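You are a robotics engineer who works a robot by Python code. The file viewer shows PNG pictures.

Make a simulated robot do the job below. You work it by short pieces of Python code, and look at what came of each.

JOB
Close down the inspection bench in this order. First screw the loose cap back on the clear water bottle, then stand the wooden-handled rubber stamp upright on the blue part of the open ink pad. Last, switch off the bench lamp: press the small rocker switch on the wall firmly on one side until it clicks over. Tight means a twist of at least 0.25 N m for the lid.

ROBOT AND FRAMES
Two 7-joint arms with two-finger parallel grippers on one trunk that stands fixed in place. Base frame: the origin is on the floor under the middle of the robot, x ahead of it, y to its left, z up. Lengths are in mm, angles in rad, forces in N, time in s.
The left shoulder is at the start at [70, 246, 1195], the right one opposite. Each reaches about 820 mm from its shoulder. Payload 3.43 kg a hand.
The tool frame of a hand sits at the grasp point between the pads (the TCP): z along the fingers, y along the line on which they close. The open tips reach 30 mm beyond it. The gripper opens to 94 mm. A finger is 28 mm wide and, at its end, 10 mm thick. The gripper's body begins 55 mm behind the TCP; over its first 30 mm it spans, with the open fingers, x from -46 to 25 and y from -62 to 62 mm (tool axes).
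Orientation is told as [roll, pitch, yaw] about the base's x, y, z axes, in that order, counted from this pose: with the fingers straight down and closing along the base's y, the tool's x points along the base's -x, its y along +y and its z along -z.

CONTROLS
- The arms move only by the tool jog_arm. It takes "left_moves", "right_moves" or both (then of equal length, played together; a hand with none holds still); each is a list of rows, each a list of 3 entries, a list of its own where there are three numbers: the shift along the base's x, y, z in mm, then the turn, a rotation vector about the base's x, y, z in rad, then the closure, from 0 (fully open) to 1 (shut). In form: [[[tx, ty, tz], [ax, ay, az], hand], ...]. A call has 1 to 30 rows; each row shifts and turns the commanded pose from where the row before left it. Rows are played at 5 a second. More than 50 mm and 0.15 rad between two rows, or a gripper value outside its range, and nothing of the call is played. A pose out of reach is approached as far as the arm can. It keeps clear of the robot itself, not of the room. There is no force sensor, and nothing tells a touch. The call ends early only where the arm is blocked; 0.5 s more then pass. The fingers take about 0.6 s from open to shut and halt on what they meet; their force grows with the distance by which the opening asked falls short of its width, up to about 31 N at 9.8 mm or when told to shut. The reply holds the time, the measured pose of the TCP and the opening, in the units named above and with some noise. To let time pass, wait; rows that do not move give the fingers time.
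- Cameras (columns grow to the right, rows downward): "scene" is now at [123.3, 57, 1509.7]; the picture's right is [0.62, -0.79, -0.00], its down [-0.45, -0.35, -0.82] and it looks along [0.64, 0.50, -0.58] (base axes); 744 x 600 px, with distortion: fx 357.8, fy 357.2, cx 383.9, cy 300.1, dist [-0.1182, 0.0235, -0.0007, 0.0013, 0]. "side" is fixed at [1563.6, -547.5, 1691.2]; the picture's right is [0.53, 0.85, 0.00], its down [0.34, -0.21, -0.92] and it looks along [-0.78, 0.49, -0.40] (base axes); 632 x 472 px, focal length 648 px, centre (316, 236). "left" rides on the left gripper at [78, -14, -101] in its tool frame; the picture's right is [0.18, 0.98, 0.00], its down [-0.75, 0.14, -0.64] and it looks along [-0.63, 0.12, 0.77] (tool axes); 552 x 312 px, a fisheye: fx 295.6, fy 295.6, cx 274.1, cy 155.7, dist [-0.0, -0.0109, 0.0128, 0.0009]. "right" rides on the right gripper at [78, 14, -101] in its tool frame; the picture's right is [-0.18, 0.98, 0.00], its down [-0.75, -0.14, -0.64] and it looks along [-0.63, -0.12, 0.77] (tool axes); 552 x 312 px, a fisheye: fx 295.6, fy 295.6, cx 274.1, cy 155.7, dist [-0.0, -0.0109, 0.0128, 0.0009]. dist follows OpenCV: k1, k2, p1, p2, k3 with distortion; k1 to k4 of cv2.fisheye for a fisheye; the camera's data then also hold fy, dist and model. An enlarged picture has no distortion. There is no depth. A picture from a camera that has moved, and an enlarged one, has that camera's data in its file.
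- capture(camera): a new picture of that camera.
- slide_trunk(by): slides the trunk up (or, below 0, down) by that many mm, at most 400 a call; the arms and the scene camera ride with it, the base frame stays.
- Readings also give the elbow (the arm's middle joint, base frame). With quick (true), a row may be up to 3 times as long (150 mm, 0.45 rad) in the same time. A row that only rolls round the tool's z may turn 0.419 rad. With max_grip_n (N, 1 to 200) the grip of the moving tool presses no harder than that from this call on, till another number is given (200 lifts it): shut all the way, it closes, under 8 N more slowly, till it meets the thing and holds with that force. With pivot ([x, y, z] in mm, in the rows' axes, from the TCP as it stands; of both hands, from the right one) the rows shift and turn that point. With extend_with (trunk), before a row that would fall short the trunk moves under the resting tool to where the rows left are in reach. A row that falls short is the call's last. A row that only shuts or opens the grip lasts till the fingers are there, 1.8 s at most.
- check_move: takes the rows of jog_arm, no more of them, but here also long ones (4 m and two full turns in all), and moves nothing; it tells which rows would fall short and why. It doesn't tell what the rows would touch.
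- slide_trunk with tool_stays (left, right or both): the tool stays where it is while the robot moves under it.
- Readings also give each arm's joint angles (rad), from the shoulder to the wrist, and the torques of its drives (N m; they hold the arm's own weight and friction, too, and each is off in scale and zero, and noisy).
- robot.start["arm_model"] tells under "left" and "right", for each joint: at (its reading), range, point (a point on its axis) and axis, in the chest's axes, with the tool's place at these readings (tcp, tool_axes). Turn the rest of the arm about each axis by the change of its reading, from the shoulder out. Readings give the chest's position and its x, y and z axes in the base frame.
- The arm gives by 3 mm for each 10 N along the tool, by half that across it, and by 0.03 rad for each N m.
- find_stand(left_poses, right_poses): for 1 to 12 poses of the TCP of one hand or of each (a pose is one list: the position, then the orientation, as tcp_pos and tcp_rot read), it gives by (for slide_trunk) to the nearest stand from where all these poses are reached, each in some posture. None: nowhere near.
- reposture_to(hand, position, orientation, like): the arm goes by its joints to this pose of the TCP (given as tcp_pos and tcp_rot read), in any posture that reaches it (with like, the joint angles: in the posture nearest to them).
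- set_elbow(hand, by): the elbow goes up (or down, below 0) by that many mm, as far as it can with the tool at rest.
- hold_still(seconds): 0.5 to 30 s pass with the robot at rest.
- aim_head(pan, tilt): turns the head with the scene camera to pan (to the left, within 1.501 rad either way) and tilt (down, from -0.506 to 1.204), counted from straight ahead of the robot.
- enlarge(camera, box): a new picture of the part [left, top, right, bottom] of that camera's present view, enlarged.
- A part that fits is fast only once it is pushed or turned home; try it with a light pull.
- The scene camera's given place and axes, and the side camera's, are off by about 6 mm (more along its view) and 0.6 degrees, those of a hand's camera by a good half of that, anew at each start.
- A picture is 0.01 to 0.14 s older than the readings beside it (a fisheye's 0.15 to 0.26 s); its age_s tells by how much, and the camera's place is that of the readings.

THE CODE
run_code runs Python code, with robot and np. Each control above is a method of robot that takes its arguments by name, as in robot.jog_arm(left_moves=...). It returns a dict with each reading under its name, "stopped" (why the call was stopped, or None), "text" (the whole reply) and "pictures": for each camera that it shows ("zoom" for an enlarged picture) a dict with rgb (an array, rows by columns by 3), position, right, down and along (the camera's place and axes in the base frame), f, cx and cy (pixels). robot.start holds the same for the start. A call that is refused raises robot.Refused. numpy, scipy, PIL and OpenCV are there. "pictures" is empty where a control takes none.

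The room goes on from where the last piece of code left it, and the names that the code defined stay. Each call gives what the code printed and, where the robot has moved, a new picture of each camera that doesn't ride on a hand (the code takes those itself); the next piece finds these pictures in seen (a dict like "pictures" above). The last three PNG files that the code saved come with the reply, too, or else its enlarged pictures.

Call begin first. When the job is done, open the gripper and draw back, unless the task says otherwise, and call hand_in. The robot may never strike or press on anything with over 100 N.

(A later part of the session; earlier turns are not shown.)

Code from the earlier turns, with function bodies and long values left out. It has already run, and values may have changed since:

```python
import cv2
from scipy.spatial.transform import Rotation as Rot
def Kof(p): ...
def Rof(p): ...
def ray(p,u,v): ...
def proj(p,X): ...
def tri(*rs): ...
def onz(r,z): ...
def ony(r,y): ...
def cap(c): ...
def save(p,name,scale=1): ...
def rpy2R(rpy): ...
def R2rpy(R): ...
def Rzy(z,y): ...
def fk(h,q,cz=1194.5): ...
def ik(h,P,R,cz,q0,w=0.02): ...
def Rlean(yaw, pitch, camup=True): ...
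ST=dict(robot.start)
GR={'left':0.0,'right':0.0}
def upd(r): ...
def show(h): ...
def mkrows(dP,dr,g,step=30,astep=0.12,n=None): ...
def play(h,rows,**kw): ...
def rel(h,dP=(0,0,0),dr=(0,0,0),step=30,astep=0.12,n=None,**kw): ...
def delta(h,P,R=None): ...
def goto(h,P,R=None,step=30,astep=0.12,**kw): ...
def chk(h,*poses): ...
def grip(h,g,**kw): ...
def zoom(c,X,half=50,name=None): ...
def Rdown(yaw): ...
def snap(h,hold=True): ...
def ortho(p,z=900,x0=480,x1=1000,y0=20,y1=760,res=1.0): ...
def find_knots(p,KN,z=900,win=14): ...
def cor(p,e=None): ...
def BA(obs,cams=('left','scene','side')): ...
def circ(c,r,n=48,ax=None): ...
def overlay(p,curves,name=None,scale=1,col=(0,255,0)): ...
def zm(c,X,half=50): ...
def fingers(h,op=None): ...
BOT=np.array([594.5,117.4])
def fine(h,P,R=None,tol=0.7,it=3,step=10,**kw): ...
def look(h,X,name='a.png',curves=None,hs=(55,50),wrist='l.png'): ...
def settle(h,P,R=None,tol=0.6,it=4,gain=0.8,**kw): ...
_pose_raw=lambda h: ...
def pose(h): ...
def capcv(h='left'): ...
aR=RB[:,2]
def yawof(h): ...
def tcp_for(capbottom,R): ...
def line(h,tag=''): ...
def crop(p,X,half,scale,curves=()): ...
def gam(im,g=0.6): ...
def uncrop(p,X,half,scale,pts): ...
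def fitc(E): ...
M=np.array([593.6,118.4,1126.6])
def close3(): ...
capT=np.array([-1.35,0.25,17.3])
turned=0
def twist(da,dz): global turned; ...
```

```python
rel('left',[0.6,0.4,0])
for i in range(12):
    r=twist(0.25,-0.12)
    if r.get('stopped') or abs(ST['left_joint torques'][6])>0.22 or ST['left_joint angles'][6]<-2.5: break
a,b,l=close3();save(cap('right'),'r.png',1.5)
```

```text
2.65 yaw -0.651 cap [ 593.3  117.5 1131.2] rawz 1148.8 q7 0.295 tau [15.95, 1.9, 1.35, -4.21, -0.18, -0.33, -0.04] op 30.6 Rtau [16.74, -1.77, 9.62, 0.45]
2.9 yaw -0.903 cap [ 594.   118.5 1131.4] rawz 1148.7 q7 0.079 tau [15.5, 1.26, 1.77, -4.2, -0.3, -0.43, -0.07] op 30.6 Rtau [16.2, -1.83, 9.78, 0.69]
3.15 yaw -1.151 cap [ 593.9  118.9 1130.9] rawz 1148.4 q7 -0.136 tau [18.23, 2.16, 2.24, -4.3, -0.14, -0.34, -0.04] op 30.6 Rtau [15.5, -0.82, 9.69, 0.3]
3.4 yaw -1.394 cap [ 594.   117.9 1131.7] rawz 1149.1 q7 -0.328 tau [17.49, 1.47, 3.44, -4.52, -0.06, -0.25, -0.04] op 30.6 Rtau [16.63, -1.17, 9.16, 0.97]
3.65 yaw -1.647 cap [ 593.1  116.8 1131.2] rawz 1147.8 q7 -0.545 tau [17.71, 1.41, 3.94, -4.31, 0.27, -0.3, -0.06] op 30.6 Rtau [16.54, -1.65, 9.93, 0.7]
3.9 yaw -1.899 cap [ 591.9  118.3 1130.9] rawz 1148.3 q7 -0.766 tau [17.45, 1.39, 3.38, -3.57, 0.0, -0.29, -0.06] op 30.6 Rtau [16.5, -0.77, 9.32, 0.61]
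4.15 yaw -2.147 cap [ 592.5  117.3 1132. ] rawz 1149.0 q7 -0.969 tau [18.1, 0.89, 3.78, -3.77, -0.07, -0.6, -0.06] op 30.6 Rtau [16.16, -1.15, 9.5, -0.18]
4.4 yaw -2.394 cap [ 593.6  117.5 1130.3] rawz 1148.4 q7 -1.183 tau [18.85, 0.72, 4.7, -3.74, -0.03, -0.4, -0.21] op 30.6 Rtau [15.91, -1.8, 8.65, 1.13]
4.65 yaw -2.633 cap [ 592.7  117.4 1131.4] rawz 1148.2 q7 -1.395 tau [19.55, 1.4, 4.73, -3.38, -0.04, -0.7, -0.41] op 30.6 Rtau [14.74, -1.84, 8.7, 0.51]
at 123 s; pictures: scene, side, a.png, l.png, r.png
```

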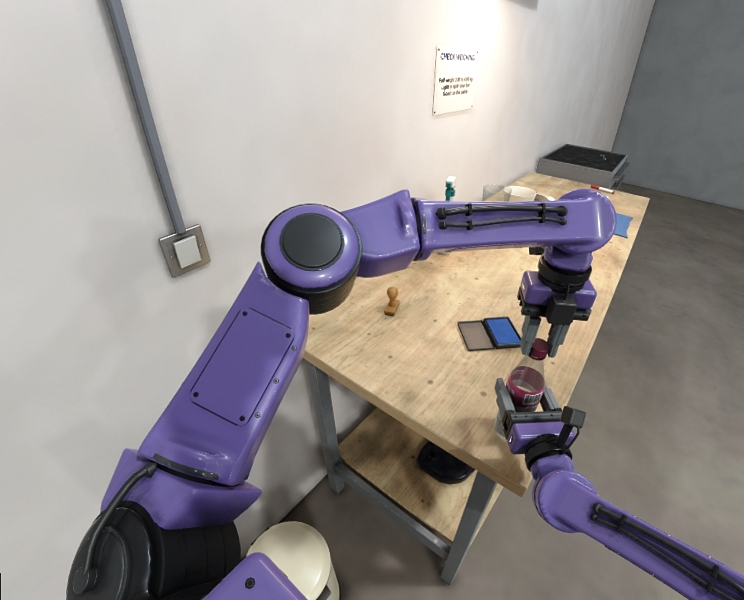

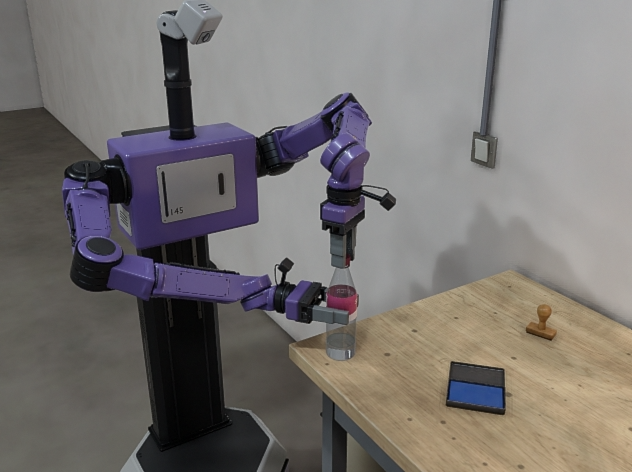

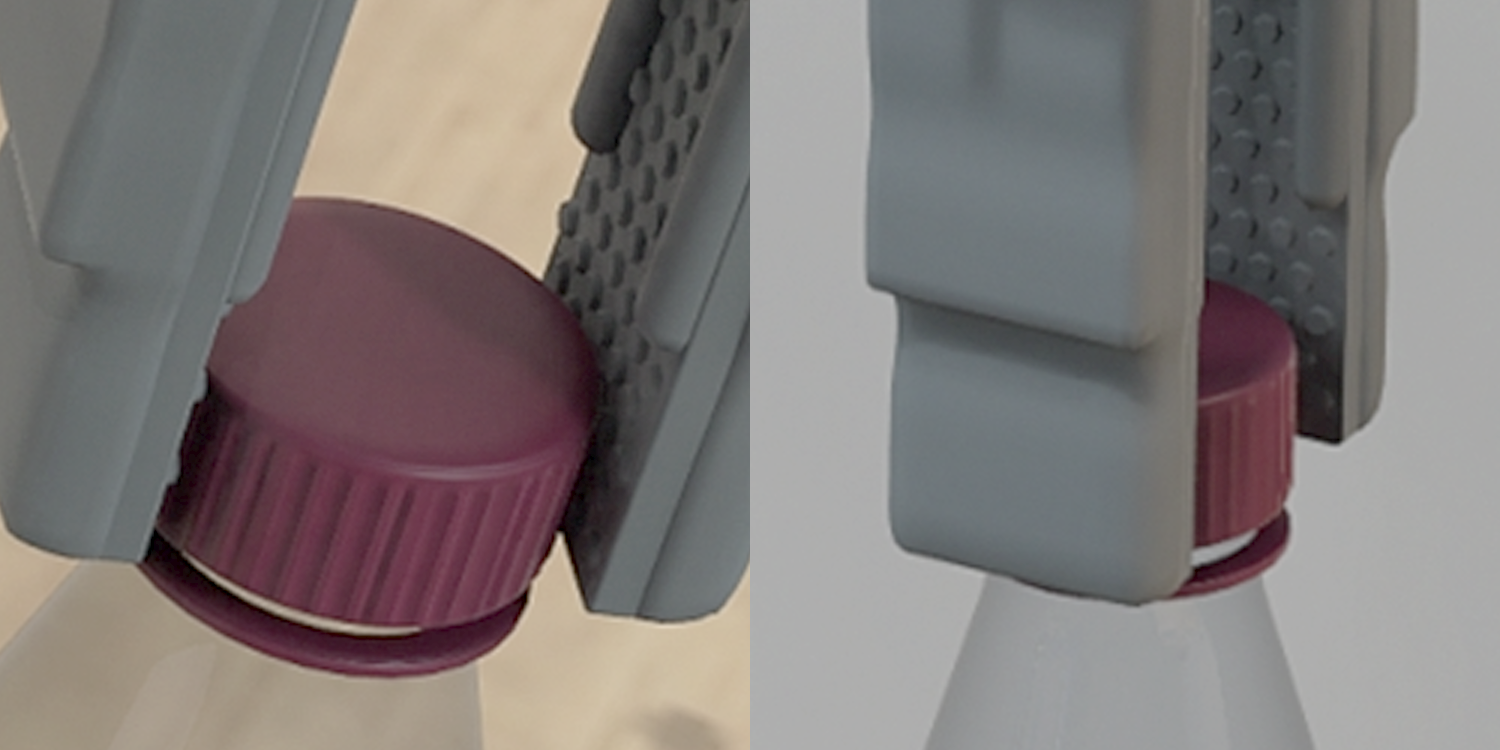

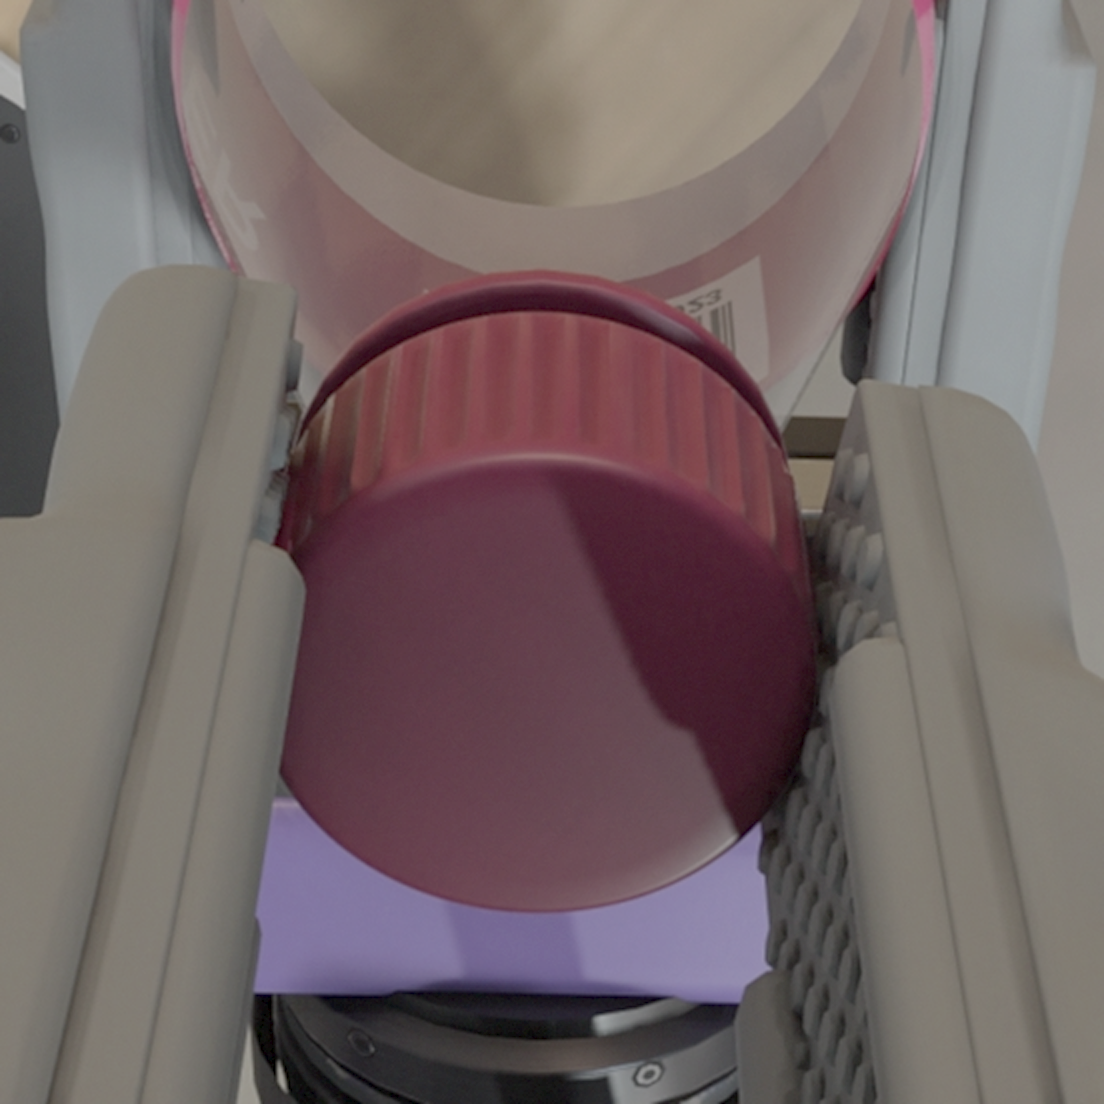

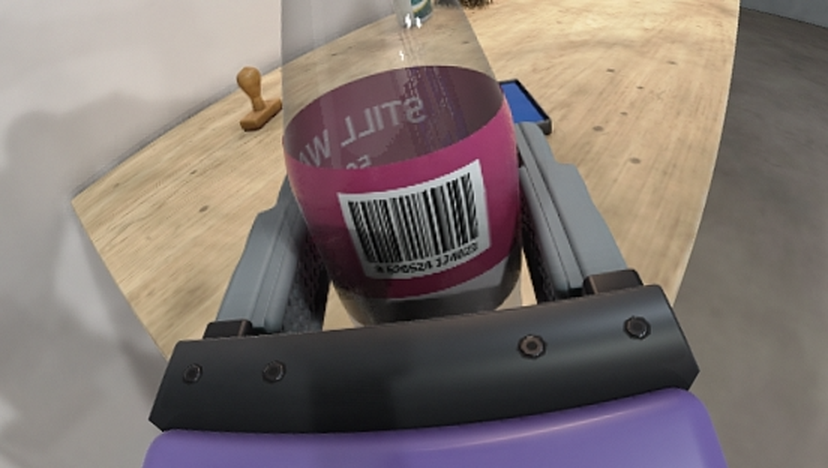

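```python
def tavg(h,n=4):
    T=[]
    for i in range(n): T.append(upd(robot.hold_still(seconds=0.5))[h+'_joint torques'])
    return np.mean(T,0)
print(tavg('left'))
l0=l
twist(0.07,0);twist(0.07,0)
print(tavg('left'))
l=robot.enlarge(camera='left',box=[210,55,330,175])['pictures']['zoom'];l['cam']='left'
save(gam(np.vstack([cv2.resize(np.array(x['rgb'])[130:260,130:430],None,fx=3,fy=3,interpolation=cv2.INTER_CUBIC) for x in (l0,l)])),'l.png');save(cap('right'),'r.png',1.5)
```

```text
[19.957  1.04   4.587 -3.505  0.022 -0.618 -0.345]
4.72 yaw -2.698 cap [ 593.2  118.1 1131.6] rawz 1148.2 q7 -1.454 tau [19.77, 1.59, 4.69, -3.57, -0.11, -0.64, -0.37] op 30.6 Rtau [15.49, -1.07, 7.98, 0.76]
4.79 yaw -2.771 cap [ 593.9  118.2 1130.5] rawz 1148.2 q7 -1.518 tau [18.61, 1.03, 4.32, -3.08, 0.05, -0.76, -0.48] op 30.5 Rtau [15.52, -1.03, 8.44, 0.46]
[18.99   1.01   4.25  -3.095 -0.04  -0.72  -0.427]
at 128 s; pictures: scene, side, l.png, r.png
```

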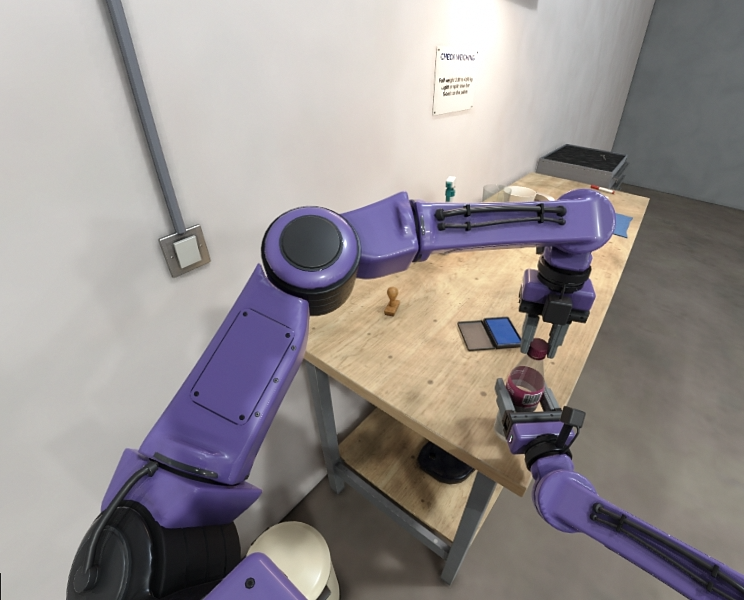

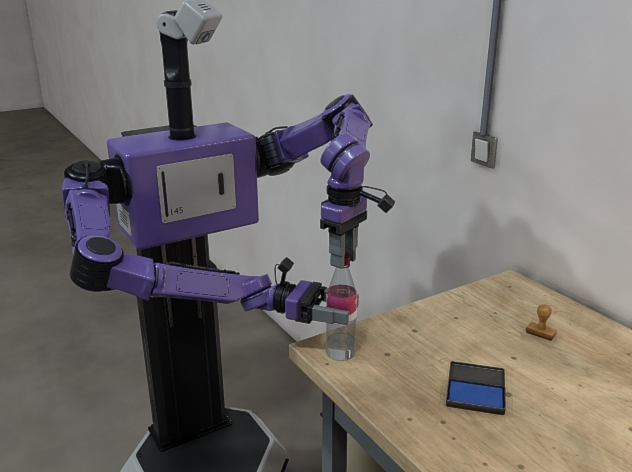

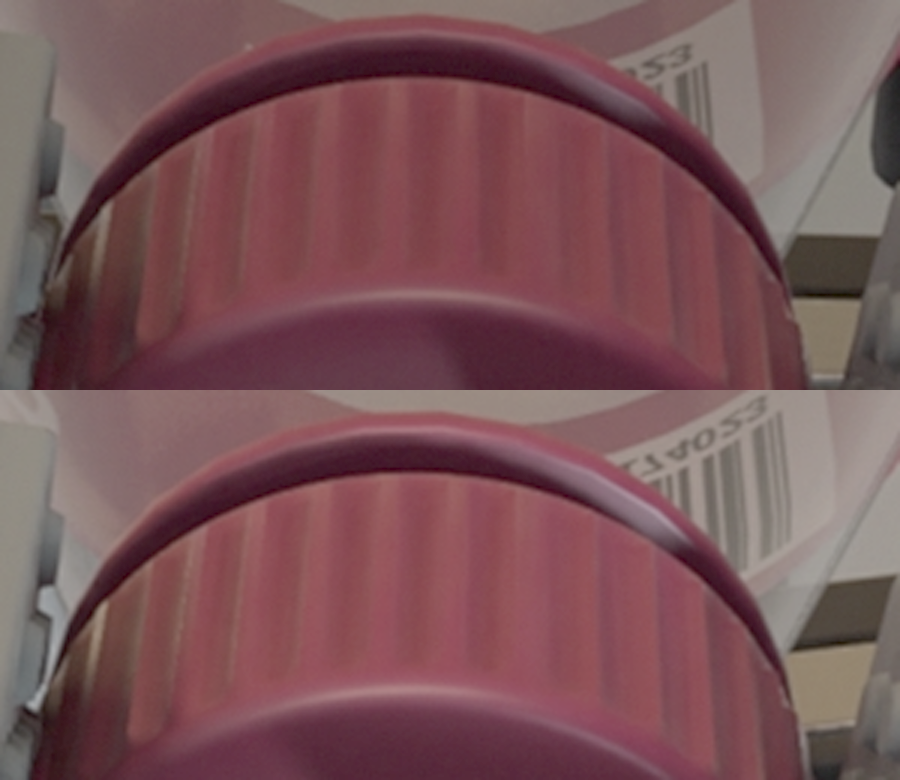

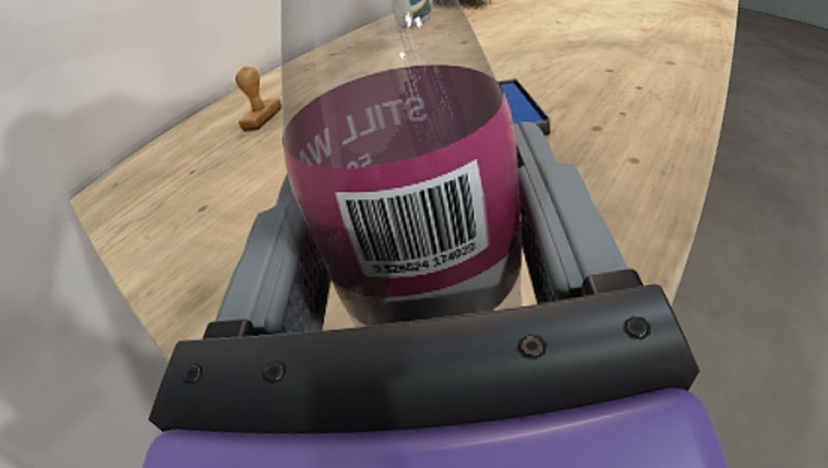

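```python
grip('left',1.0,max_grip_n=26)
twist(0.08,0);print(tavg('left',3))
rel('left',dr=[0,0,0.015]);print(tavg('left',2))
line('left');rel('left',[0,0,2.5]);upd(robot.hold_still(seconds=0.5));line('left','pull');line('right')
a,b,l=close3()
rel('left',[0,0,-2.5]);upd(robot.hold_still(seconds=0.5));line('left')
grip('left',0.4);upd(robot.hold_still(seconds=0.5));line('left')
rel('left',[0,0,70],step=15);show('left')
a,b,l=close3()
```

```text
4.87 yaw -2.849 cap [ 593.6  118.3 1130. ] rawz 1149.2 q7 -1.587 tau [19.07, 0.08, 4.18, -2.35, 0.11, -0.44, -0.46] op 30.4 Rtau [15.95, -0.81, 8.66, 0.82]
[18.24   0.307  4.413 -2.623  0.107 -0.433 -0.443]
[18.025  0.33   4.605 -2.645  0.195 -0.055 -0.305]
 [ 594.4  119.8 1148.1] raw [595.5, 118.3, 1149.4] tau [18.05, 0.39, 4.54, -2.5, 0.19, -0.05, -0.33] op 30.4
pull [ 594.4  119.8 1149.6] raw [594.3, 118.9, 1149.8] tau [20.64, 0.56, 5.46, -3.37, 0.56, -0.06, -0.31] op 30.4
 [ 591.1  113.2 1015.1] raw [591.9, 113.6, 1017.9] tau [14.89, -2.18, 8.14, 0.74, -0.31, -0.2, -0.02] op 64.3
 [ 593.6  118.8 1148.1] raw [593.9, 119.4, 1148.4] tau [18.76, 0.88, 4.89, -2.6, 0.43, -0.25, -0.31] op 30.4
 [ 594.3  120.7 1148.5] raw [594.2, 118.5, 1148.8] tau [18.72, 0.42, 4.55, -2.9, 0.11, 0.06, 0.01] op 56.6
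left t 137.7 P [ 595.906  119.396 1218.051] z [ 0.     0.006 -1.   ] y [ 0.287 -0.958 -0.006] open 56.6 
  q [2.197, 0.236, 1.082, 0.963, -0.202, -2.08, -1.532] tau [17.98, 0.88, 3.74, -3.48, 0.21, -0.09, 0.05] elbow [312.1, 289.5, 1352.9] chest 1195.4
at 138 s; pictures: scene, side, a.png, l.png
```

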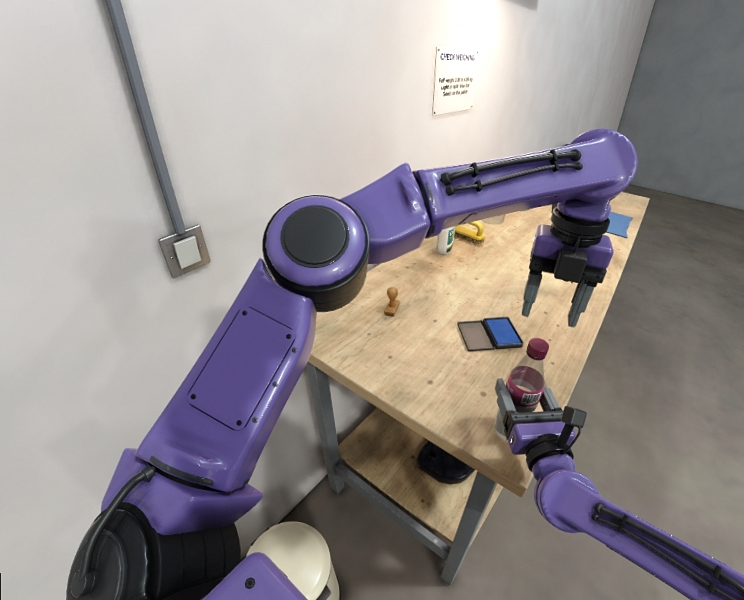

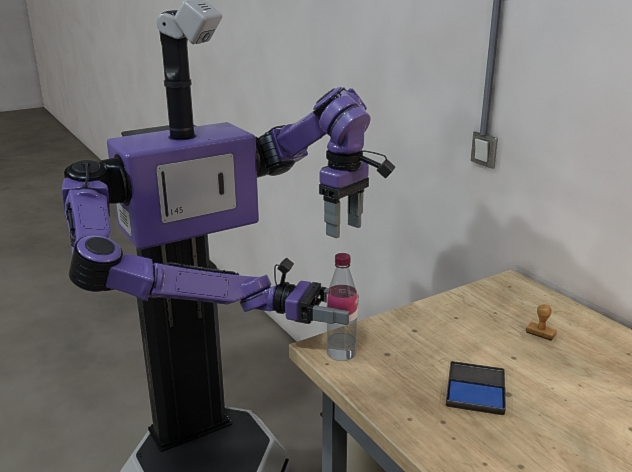

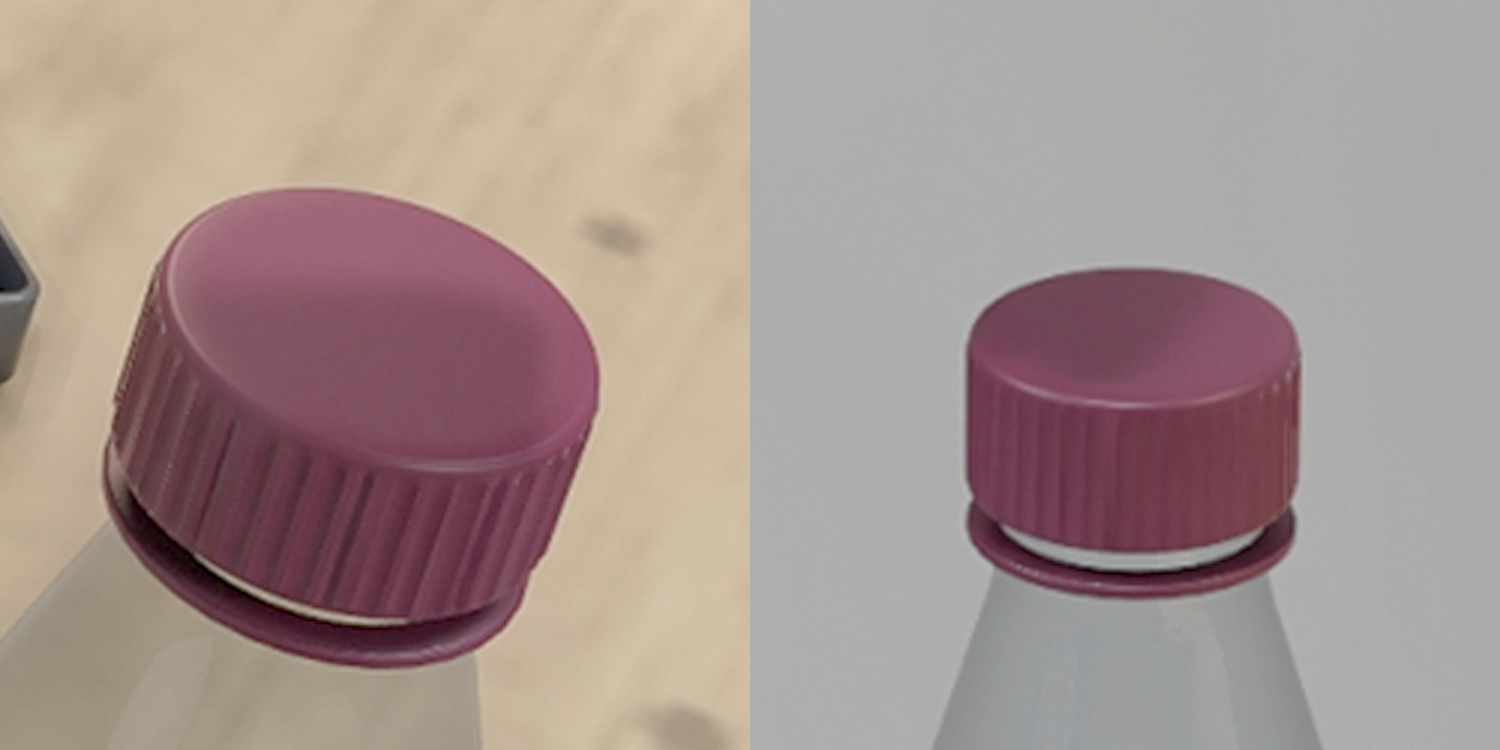

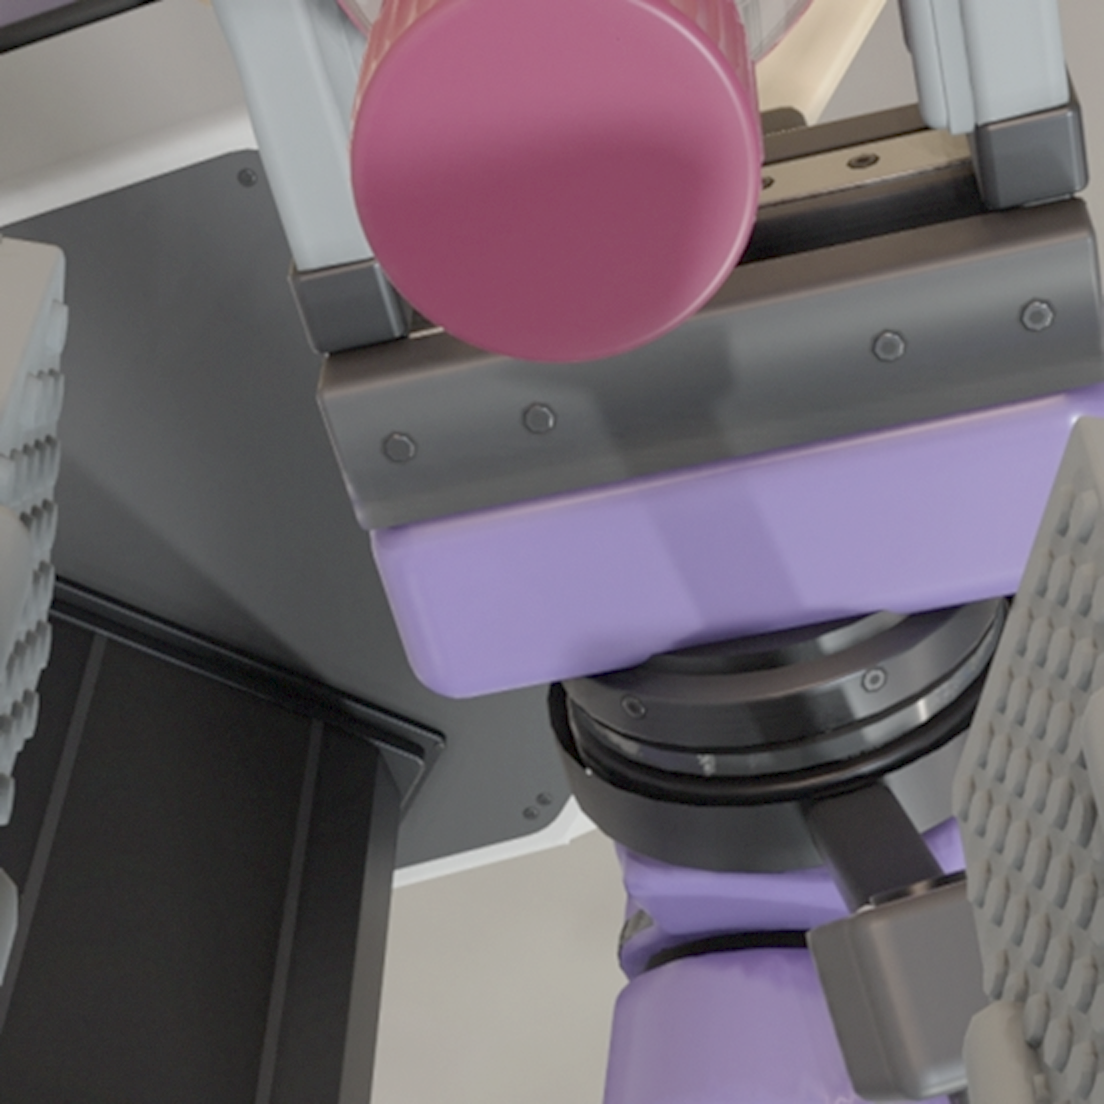

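```python
show('right');save(cap('right'),'r.png',1.5)
a,b,l=look('right',np.r_[BOT,1010],hs=(85,75),wrist=None)
```

```text
right t 137.7 P [ 591.746  114.321 1014.921] z [ 0.766  0.643 -0.002] y [ 0.643 -0.766  0.003] open 64.3 
  q [1.344, 0.318, 1.321, 1.595, -0.826, 0.817, 1.84] tau [16.76, -2.28, 9.96, 1.36, -0.79, 0.22, -0.05] elbow [343.0, -309.4, 1126.7] chest 1195.4
at 138 s; pictures: r.png, a.png
```

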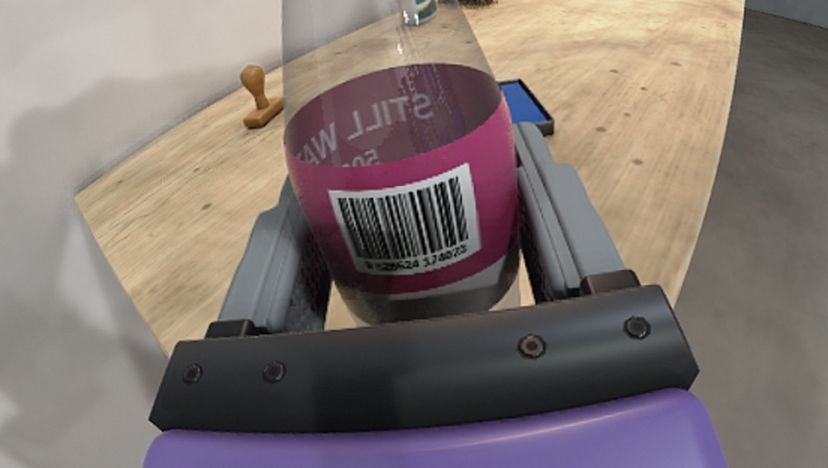

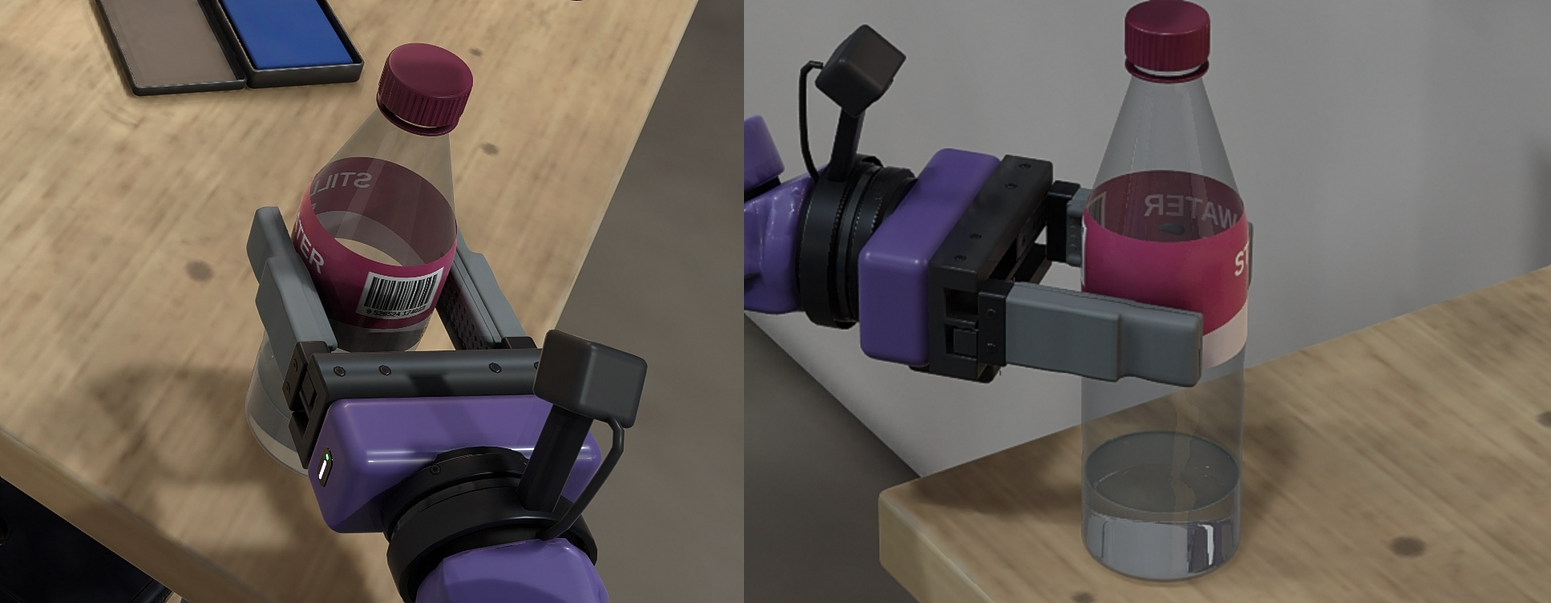

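```python
rel('right',[0,0,-0.7])
grip('right',1.0,max_grip_n=6);upd(robot.hold_still(seconds=0.5))
grip('right',0.25);upd(robot.hold_still(seconds=0.5));grip('right',0.0,max_grip_n=200);upd(robot.hold_still(seconds=0.5));show('right')
rel('right',-aR*90,step=15)
rel('right',-aR*70+[0,-60,20],step=30);show('right')
rel('left',[-30,120,20],step=30);show('left')
a,b,l=look('right',np.r_[BOT,1010],hs=(85,80),wrist=None,curves=[circ(np.r_[BOT,898],32),circ(np.r_[BOT,1110.5],16)])
```

```text
right t 141.7 P [ 591.25   114.506 1014.337] z [ 0.765  0.643 -0.004] y [ 0.643 -0.765  0.002] open 93.8 
  q [1.344, 0.318, 1.319, 1.595, -0.824, 0.817, 1.84] tau [16.11, -2.17, 9.03, 1.27, -0.65, 0.18, -0.05] elbow [344.6, -311.0, 1123.4] chest 1195.4
right t 145.6 P [ 469.111  -47.773 1033.101] z [ 0.766  0.642 -0.004] y [ 0.642 -0.766  0.002] open 93.8 
  q [1.368, 1.007, 1.21, 2.316, -1.018, 0.876, 1.785] tau [11.42, -0.13, 7.81, 3.29, -0.58, 0.1, -0.08] elbow [240.8, -474.8, 1151.2] chest 1195.0
left t 147.2 P [ 563.749  239.126 1237.839] z [-0.003 -0.001 -1.   ] y [ 0.284 -0.959  0.   ] open 56.6 
  q [2.321, 0.571, 1.044, 1.216, -0.23, -2.14, -1.588] tau [16.72, -1.8, 4.49, -3.32, 0.22, -0.05, 0.0] elbow [270.3, 380.9, 1361.2] chest 1195.7
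at 147 s; pictures: scene, side, a.png
```

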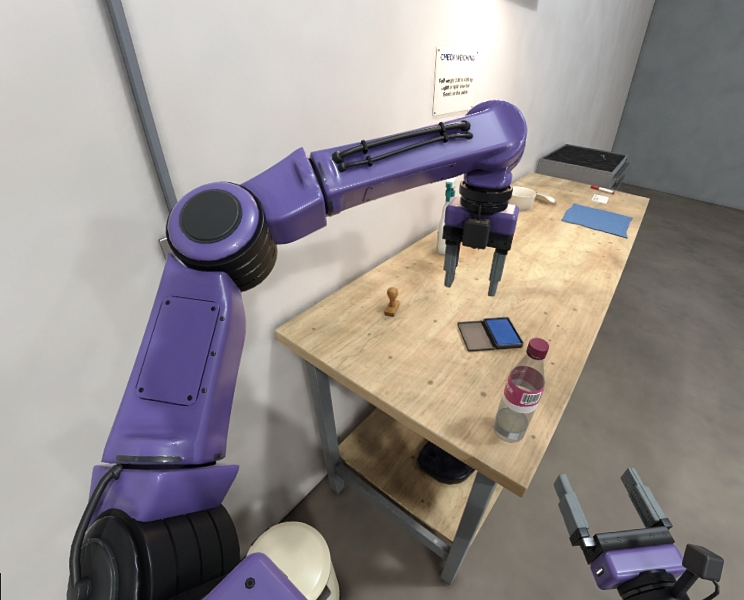

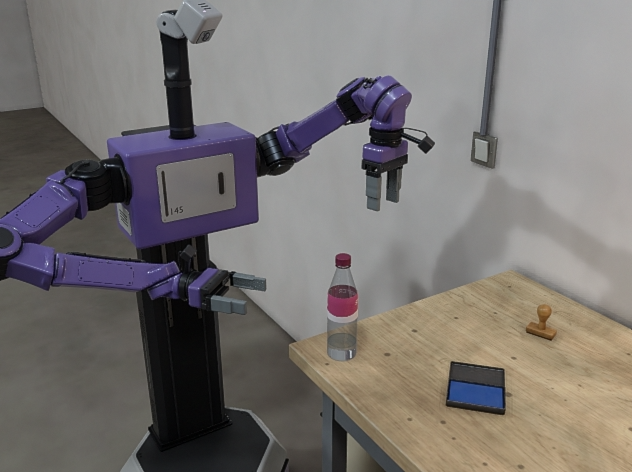

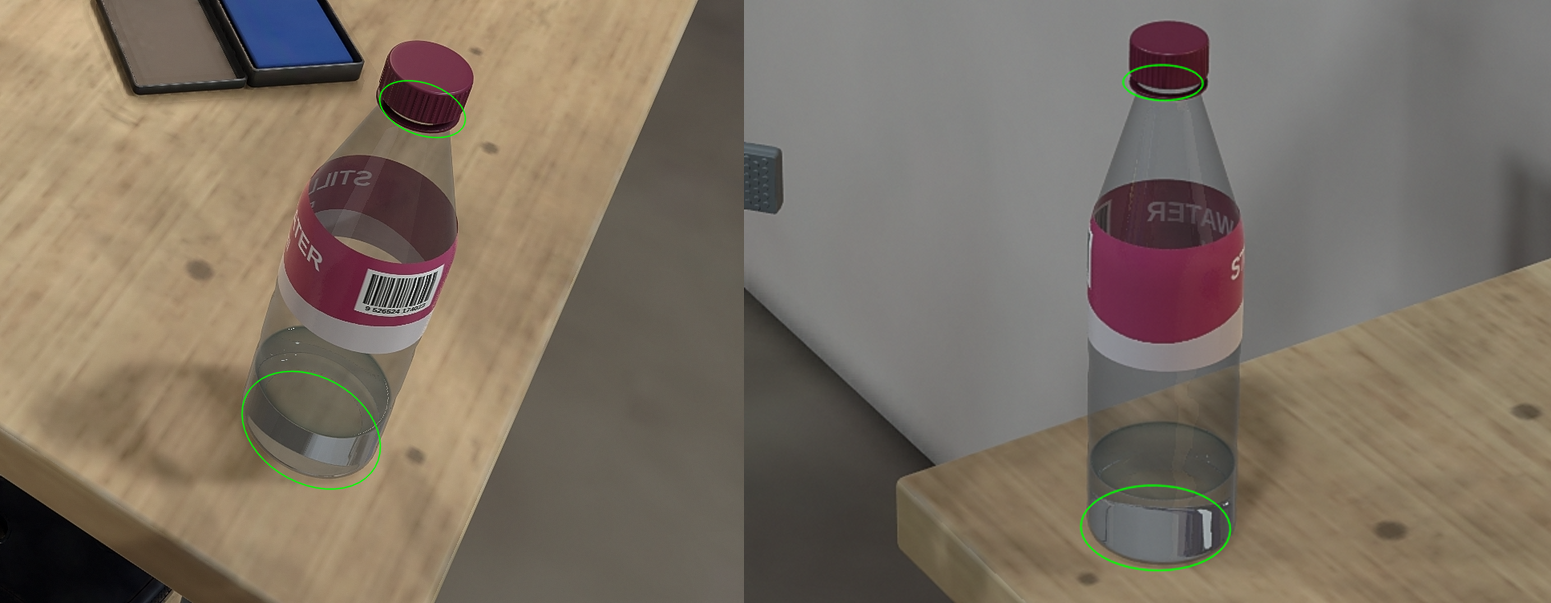

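```python
goto('right',[430,-260,1120],Rlean(0.3,0.2));show('right')
KB=np.array([768.5,544.6,958.5])
a=zm('scene',KB-[0,0,22],45);b=zm('side',KB-[0,0,22],45)
SC=KB-[0,0,22]
save(np.hstack([gam(crop(a,SC,150,2.5),0.8),gam(crop(b,SC,150,2.5),0.8)]),'a.png')
sa,sb=a,b
```

```text
right t 148.4 P [ 455.121 -125.864 1062.254] z [ 0.846  0.528 -0.074] y [ 0.529 -0.848 -0.008] open 93.8 
  q [1.489, 1.325, 1.166, 2.51, -0.826, 0.817, 1.686] tau [8.06, -1.06, 7.19, 2.47, -0.78, 0.14, -0.01] elbow [166.6, -521.4, 1174.4] chest 1195.7
at 148 s; pictures: scene, side, a.png
```

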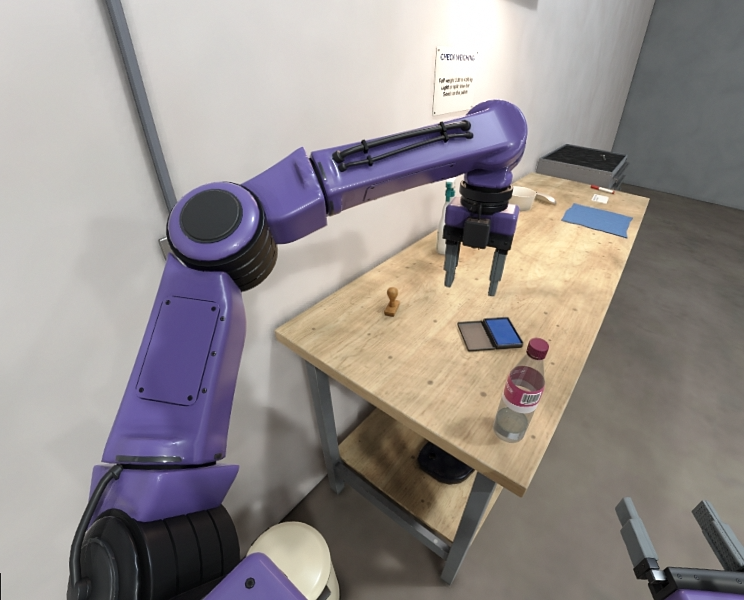

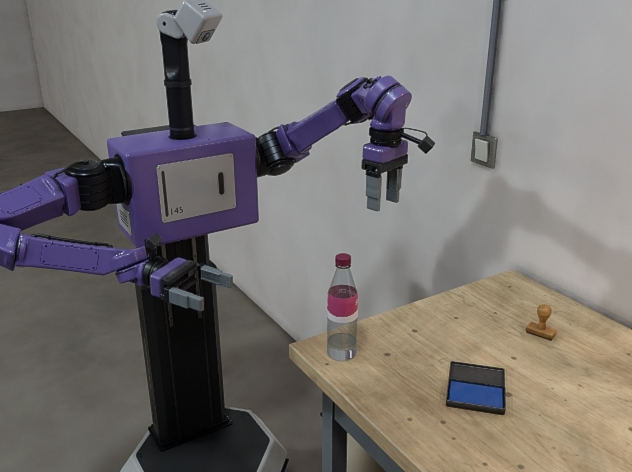

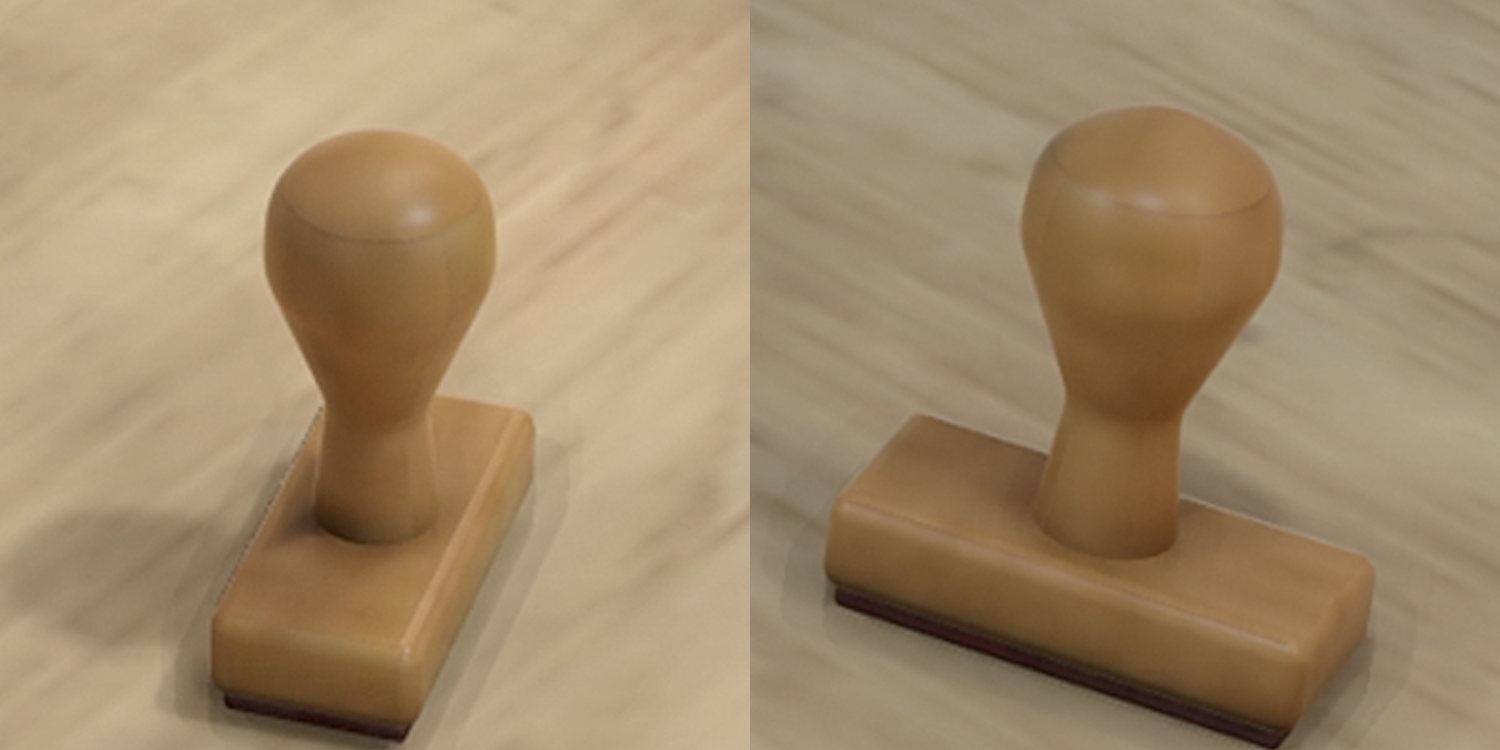

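```python
def T2(pa,pb):
    return tri(ray(cor(sa),*uncrop(sa,SC,150,2.5,[pa])[0]),ray(cor(sb),*uncrop(sb,SC,150,2.5,[np.array(pb)-[750,0]])[0]))
c1=T2((212,618),(918,414));c2=T2((410,652),(836,503));c3=T2((532,412),(1302,655));kb=T2((380,240),(1152,222));rb=T2((405,741),(835,603));st=T2((377,505),(1107,520))
for c in(c1,c2,c3,kb,rb,st):print(c)
d=c3[0]-c2[0];print(np.linalg.norm(d),np.degrees(np.arctan2(d[1],d[0])),np.linalg.norm(c1[0]-c2[0]),(c1[0]+c3[0])/2)
print('knob dia',232/2.5*np.linalg.norm(KB-sa['position'])/sa['f'],261/2.5*np.linalg.norm(KB-sb['position'])/sb['f'])
# reach test at the present trunk height, everything raised by 180
for x in [840,850,860,870,880]:
    print(x,end=' ');chk('left',([620,330,1180],Rlean(0,0.8)),([750,260,1170],Rlean(0,0.26)),([x,250,1150],Rlean(0,0.26)))
```

```text
(array([736.276, 547.349, 913.051]), [0.1, 0.1])
(array([746.105, 521.134, 913.52 ]), [0.2, 0.2])
(array([801.972, 542.467, 913.057]), [0.5, 0.5])
(array([768.701, 544.537, 958.792]), [0.3, 0.3])
(array([746.828, 522.493, 897.929]), [0.4, 0.4])
(array([769.017, 544.612, 914.796]), [0.5, 0.5])
59.803503866985196 20.899408583713885 28.000771644001407 [769.124 544.908 913.054]
knob dia 30.904177926229902 35.23689081488338
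840 every row is in reach
850 every row is in reach
860 every row is in reach
870 every row is in reach
880 every row is in reach
at 148 s; pictures: scene, side
```

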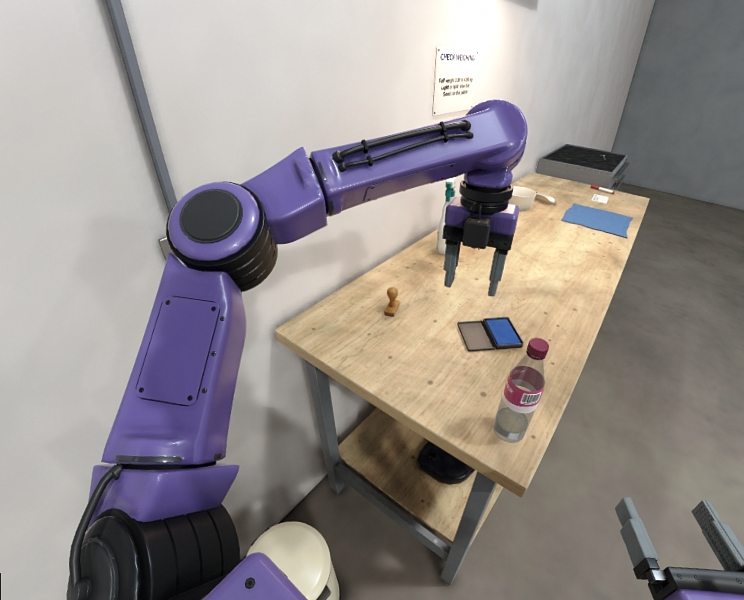

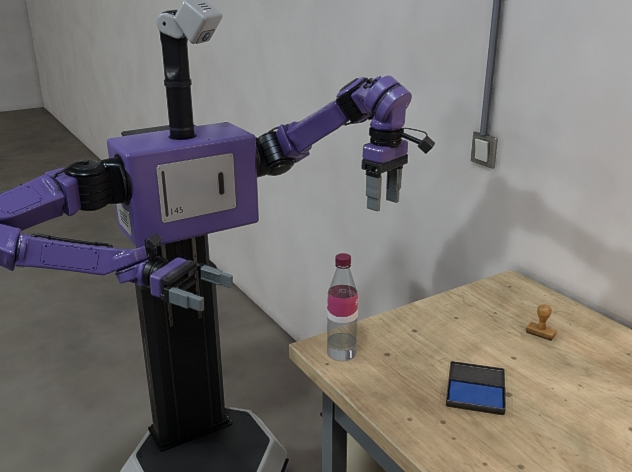

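```python
KB=np.array([768.9,544.6,959.0]);pit=np.radians(20)
Rg=Rlean(np.radians(-5),pit);Rp=Rlean(np.radians(5),pit)
chk('left',([610,360,1230],Rlean(0,0.9)),([660,480,1210],Rg),(KB+[0,0,160]-Rg[:,2]*90,Rg),(KB+[0,0,160]-Rg[:,2]*10,Rg),(KB+[0,0,220]-Rg[:,2]*10,Rg),([852,251,1195],Rp),([852,251,1135],Rp))
GR['left']=0.2
goto('left',[610,360,1230],Rlean(0,0.9),max_grip_n=200);show('left')
goto('left',[660,480,1210],Rg);show('left')
```

```text
left hand would fall short: row 3, 4, 5, 6 (row 3: joint 7 at its end (1 is at the shoulder); short by 58.0 mm and 0.0 rad; another posture of the arm reaches the last pose; with extend_with the robot looks for a place from which the rows are in reach)
left t 150.4 P [ 610.501  358.688 1231.924] z [ 0.624  0.007 -0.782] y [ 0.005 -1.    -0.005] open 75.6 
  q [2.264, 1.089, 1.216, 1.614, -1.159, -1.466, -2.194] tau [13.78, -4.2, 5.93, -1.4, -0.23, 0.31, 0.04] elbow [201.3, 490.4, 1288.5] chest 1193.6
left t 151.9 P [ 658.771  481.887 1206.806] z [ 0.935 -0.092 -0.341] y [-0.097 -0.995  0.002] open 75.6 
  q [2.072, 1.37, 1.21, 1.548, -1.471, -0.562, -2.852] tau [12.52, -4.4, 6.34, -0.52, 0.0, 0.78, 0.0] elbow [147.8, 523.0, 1227.1] chest 1193.6
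at 152 s; pictures: scene, side
```

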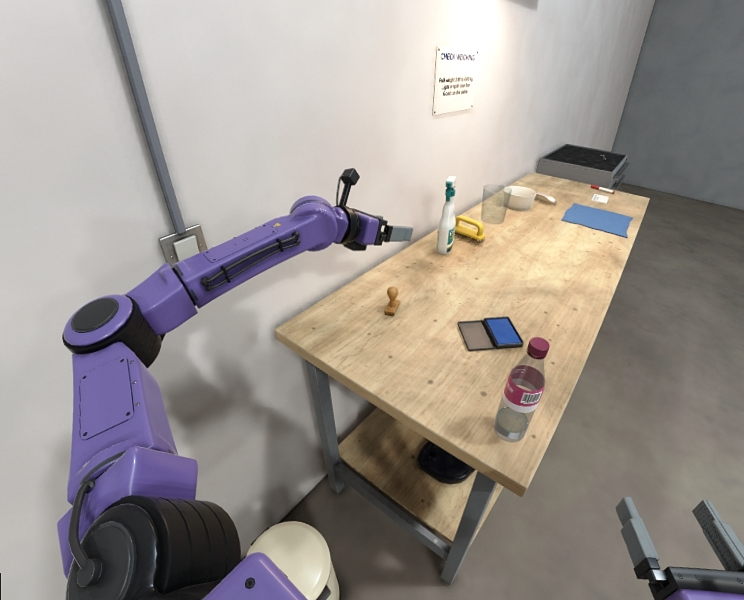

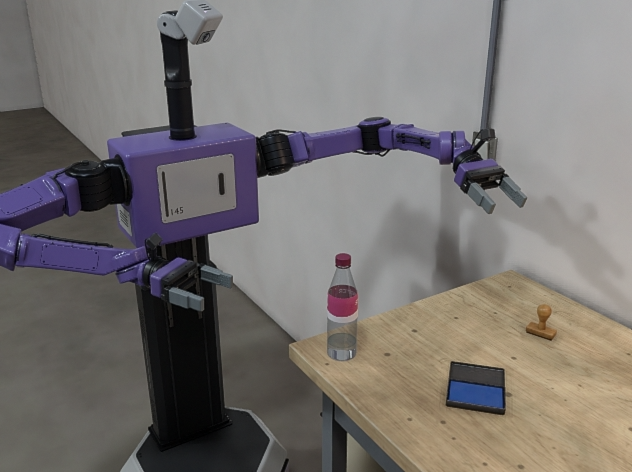

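```python
q=np.array(ST['left_joint angles']);qf=q.copy();qf[4]+=np.pi;qf[5]*=-1;qf[6]+=np.pi
print(np.array([fk('left',q+(qf-q)*t,1193.6)[0] for t in np.linspace(0,1,7)]))
r=upd(robot.reposture_to(hand='left',position=[660,480,1210],orientation=R2rpy(Rg).tolist(),like=qf.tolist()));show('left')
chk('left',(KB+[0,0,160]-Rg[:,2]*90,Rg),(KB+[0,0,160]-Rg[:,2]*10,Rg),(KB+[0,0,220]-Rg[:,2]*10,Rg),([852,251,1195],Rp),([852,251,1135],Rp))
```

```text
[[ 658.616  481.023 1208.057]
 [ 659.823  442.695 1242.309]
 [ 661.933  441.941 1281.384]
 [ 666.506  467.451 1297.97 ]
 [ 670.524  492.838 1281.078]
 [ 668.206  492.345 1242.046]
 [ 654.431  456.166 1208.296]]
left t 155.6 P [ 659.62   481.128 1208.748] z [ 0.935 -0.085 -0.344] y [-0.09  -0.996  0.003] open 75.6 
  q [2.337, 1.33, 0.894, 1.548, 1.445, 0.501, 0.051] tau [12.97, -6.8, 6.67, -0.85, -0.02, -0.62, -0.07] elbow [148.4, 520.9, 1243.4] chest 1194.1
every row is in reach
at 156 s; pictures: scene, side
```

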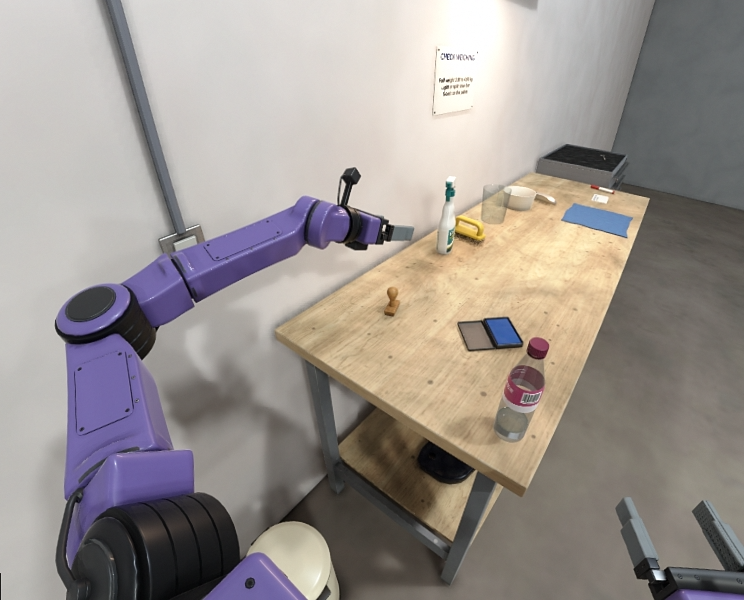

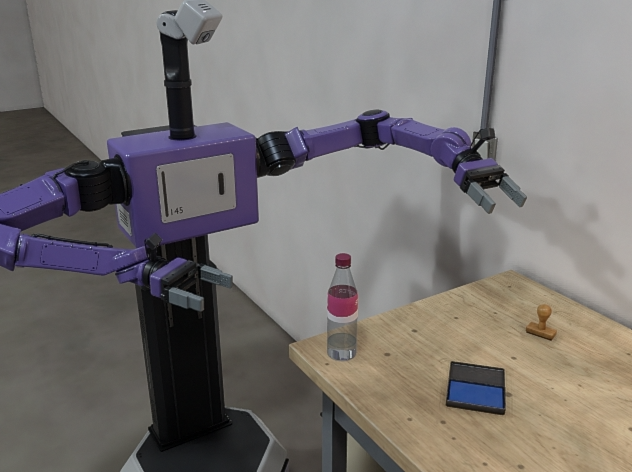

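```python
upd(robot.slide_trunk(by=-160));show('left');show('right')
goto('left',KB-Rg[:,2]*90,Rg,step=20);show('left')
def boxcv(c,ang,L,W,z):
    R=Rot.from_rotvec([0,0,ang]).as_matrix()
    return np.array([[-L/2,-W/2,0],[L/2,-W/2,0],[L/2,W/2,0],[-L/2,W/2,0],[-L/2,-W/2,0]])@R.T+[c[0],c[1],z]
stc=[circ(KB,15.5),boxcv(KB,np.radians(20.9),60,28,913)]
upd(robot.hold_still(seconds=0.5))
_=look('left',KB-Rg[:,2]*35,curves=stc+fingers('left'),hs=(70,65))
```

```text
left t 158.5 P [ 660.699  481.174 1049.188] z [ 0.935 -0.087 -0.343] y [-0.092 -0.996  0.001] open 75.6 
  q [2.375, 1.321, 0.843, 1.548, 1.463, 0.485, 0.051] tau [11.88, -6.68, 6.23, -0.89, -0.02, -0.79, -0.03] elbow [147.3, 520.2, 1087.0] chest 1036.4
right t 158.5 P [ 455.871 -126.262  903.231] z [ 0.846  0.529 -0.071] y [ 0.53  -0.848 -0.008] open 93.8 
  q [1.471, 1.328, 1.185, 2.51, -0.826, 0.813, 1.684] tau [8.53, -0.41, 6.83, 2.14, -0.73, -0.11, 0.03] elbow [165.0, -521.9, 1014.8] chest 1036.4
left t 160.0 P [684.057 552.467 988.474] z [ 0.936 -0.079 -0.343] y [-0.084 -0.996  0.001] open 75.6 
  q [2.021, 1.274, 1.031, 1.25, 2.086, 0.374, -0.578] tau [13.27, -4.6, 6.51, -1.2, 0.31, -0.66, -0.01] elbow [177.7, 518.2, 1071.6] chest 1036.4
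at 161 s; pictures: scene, side, a.png, l.png
```

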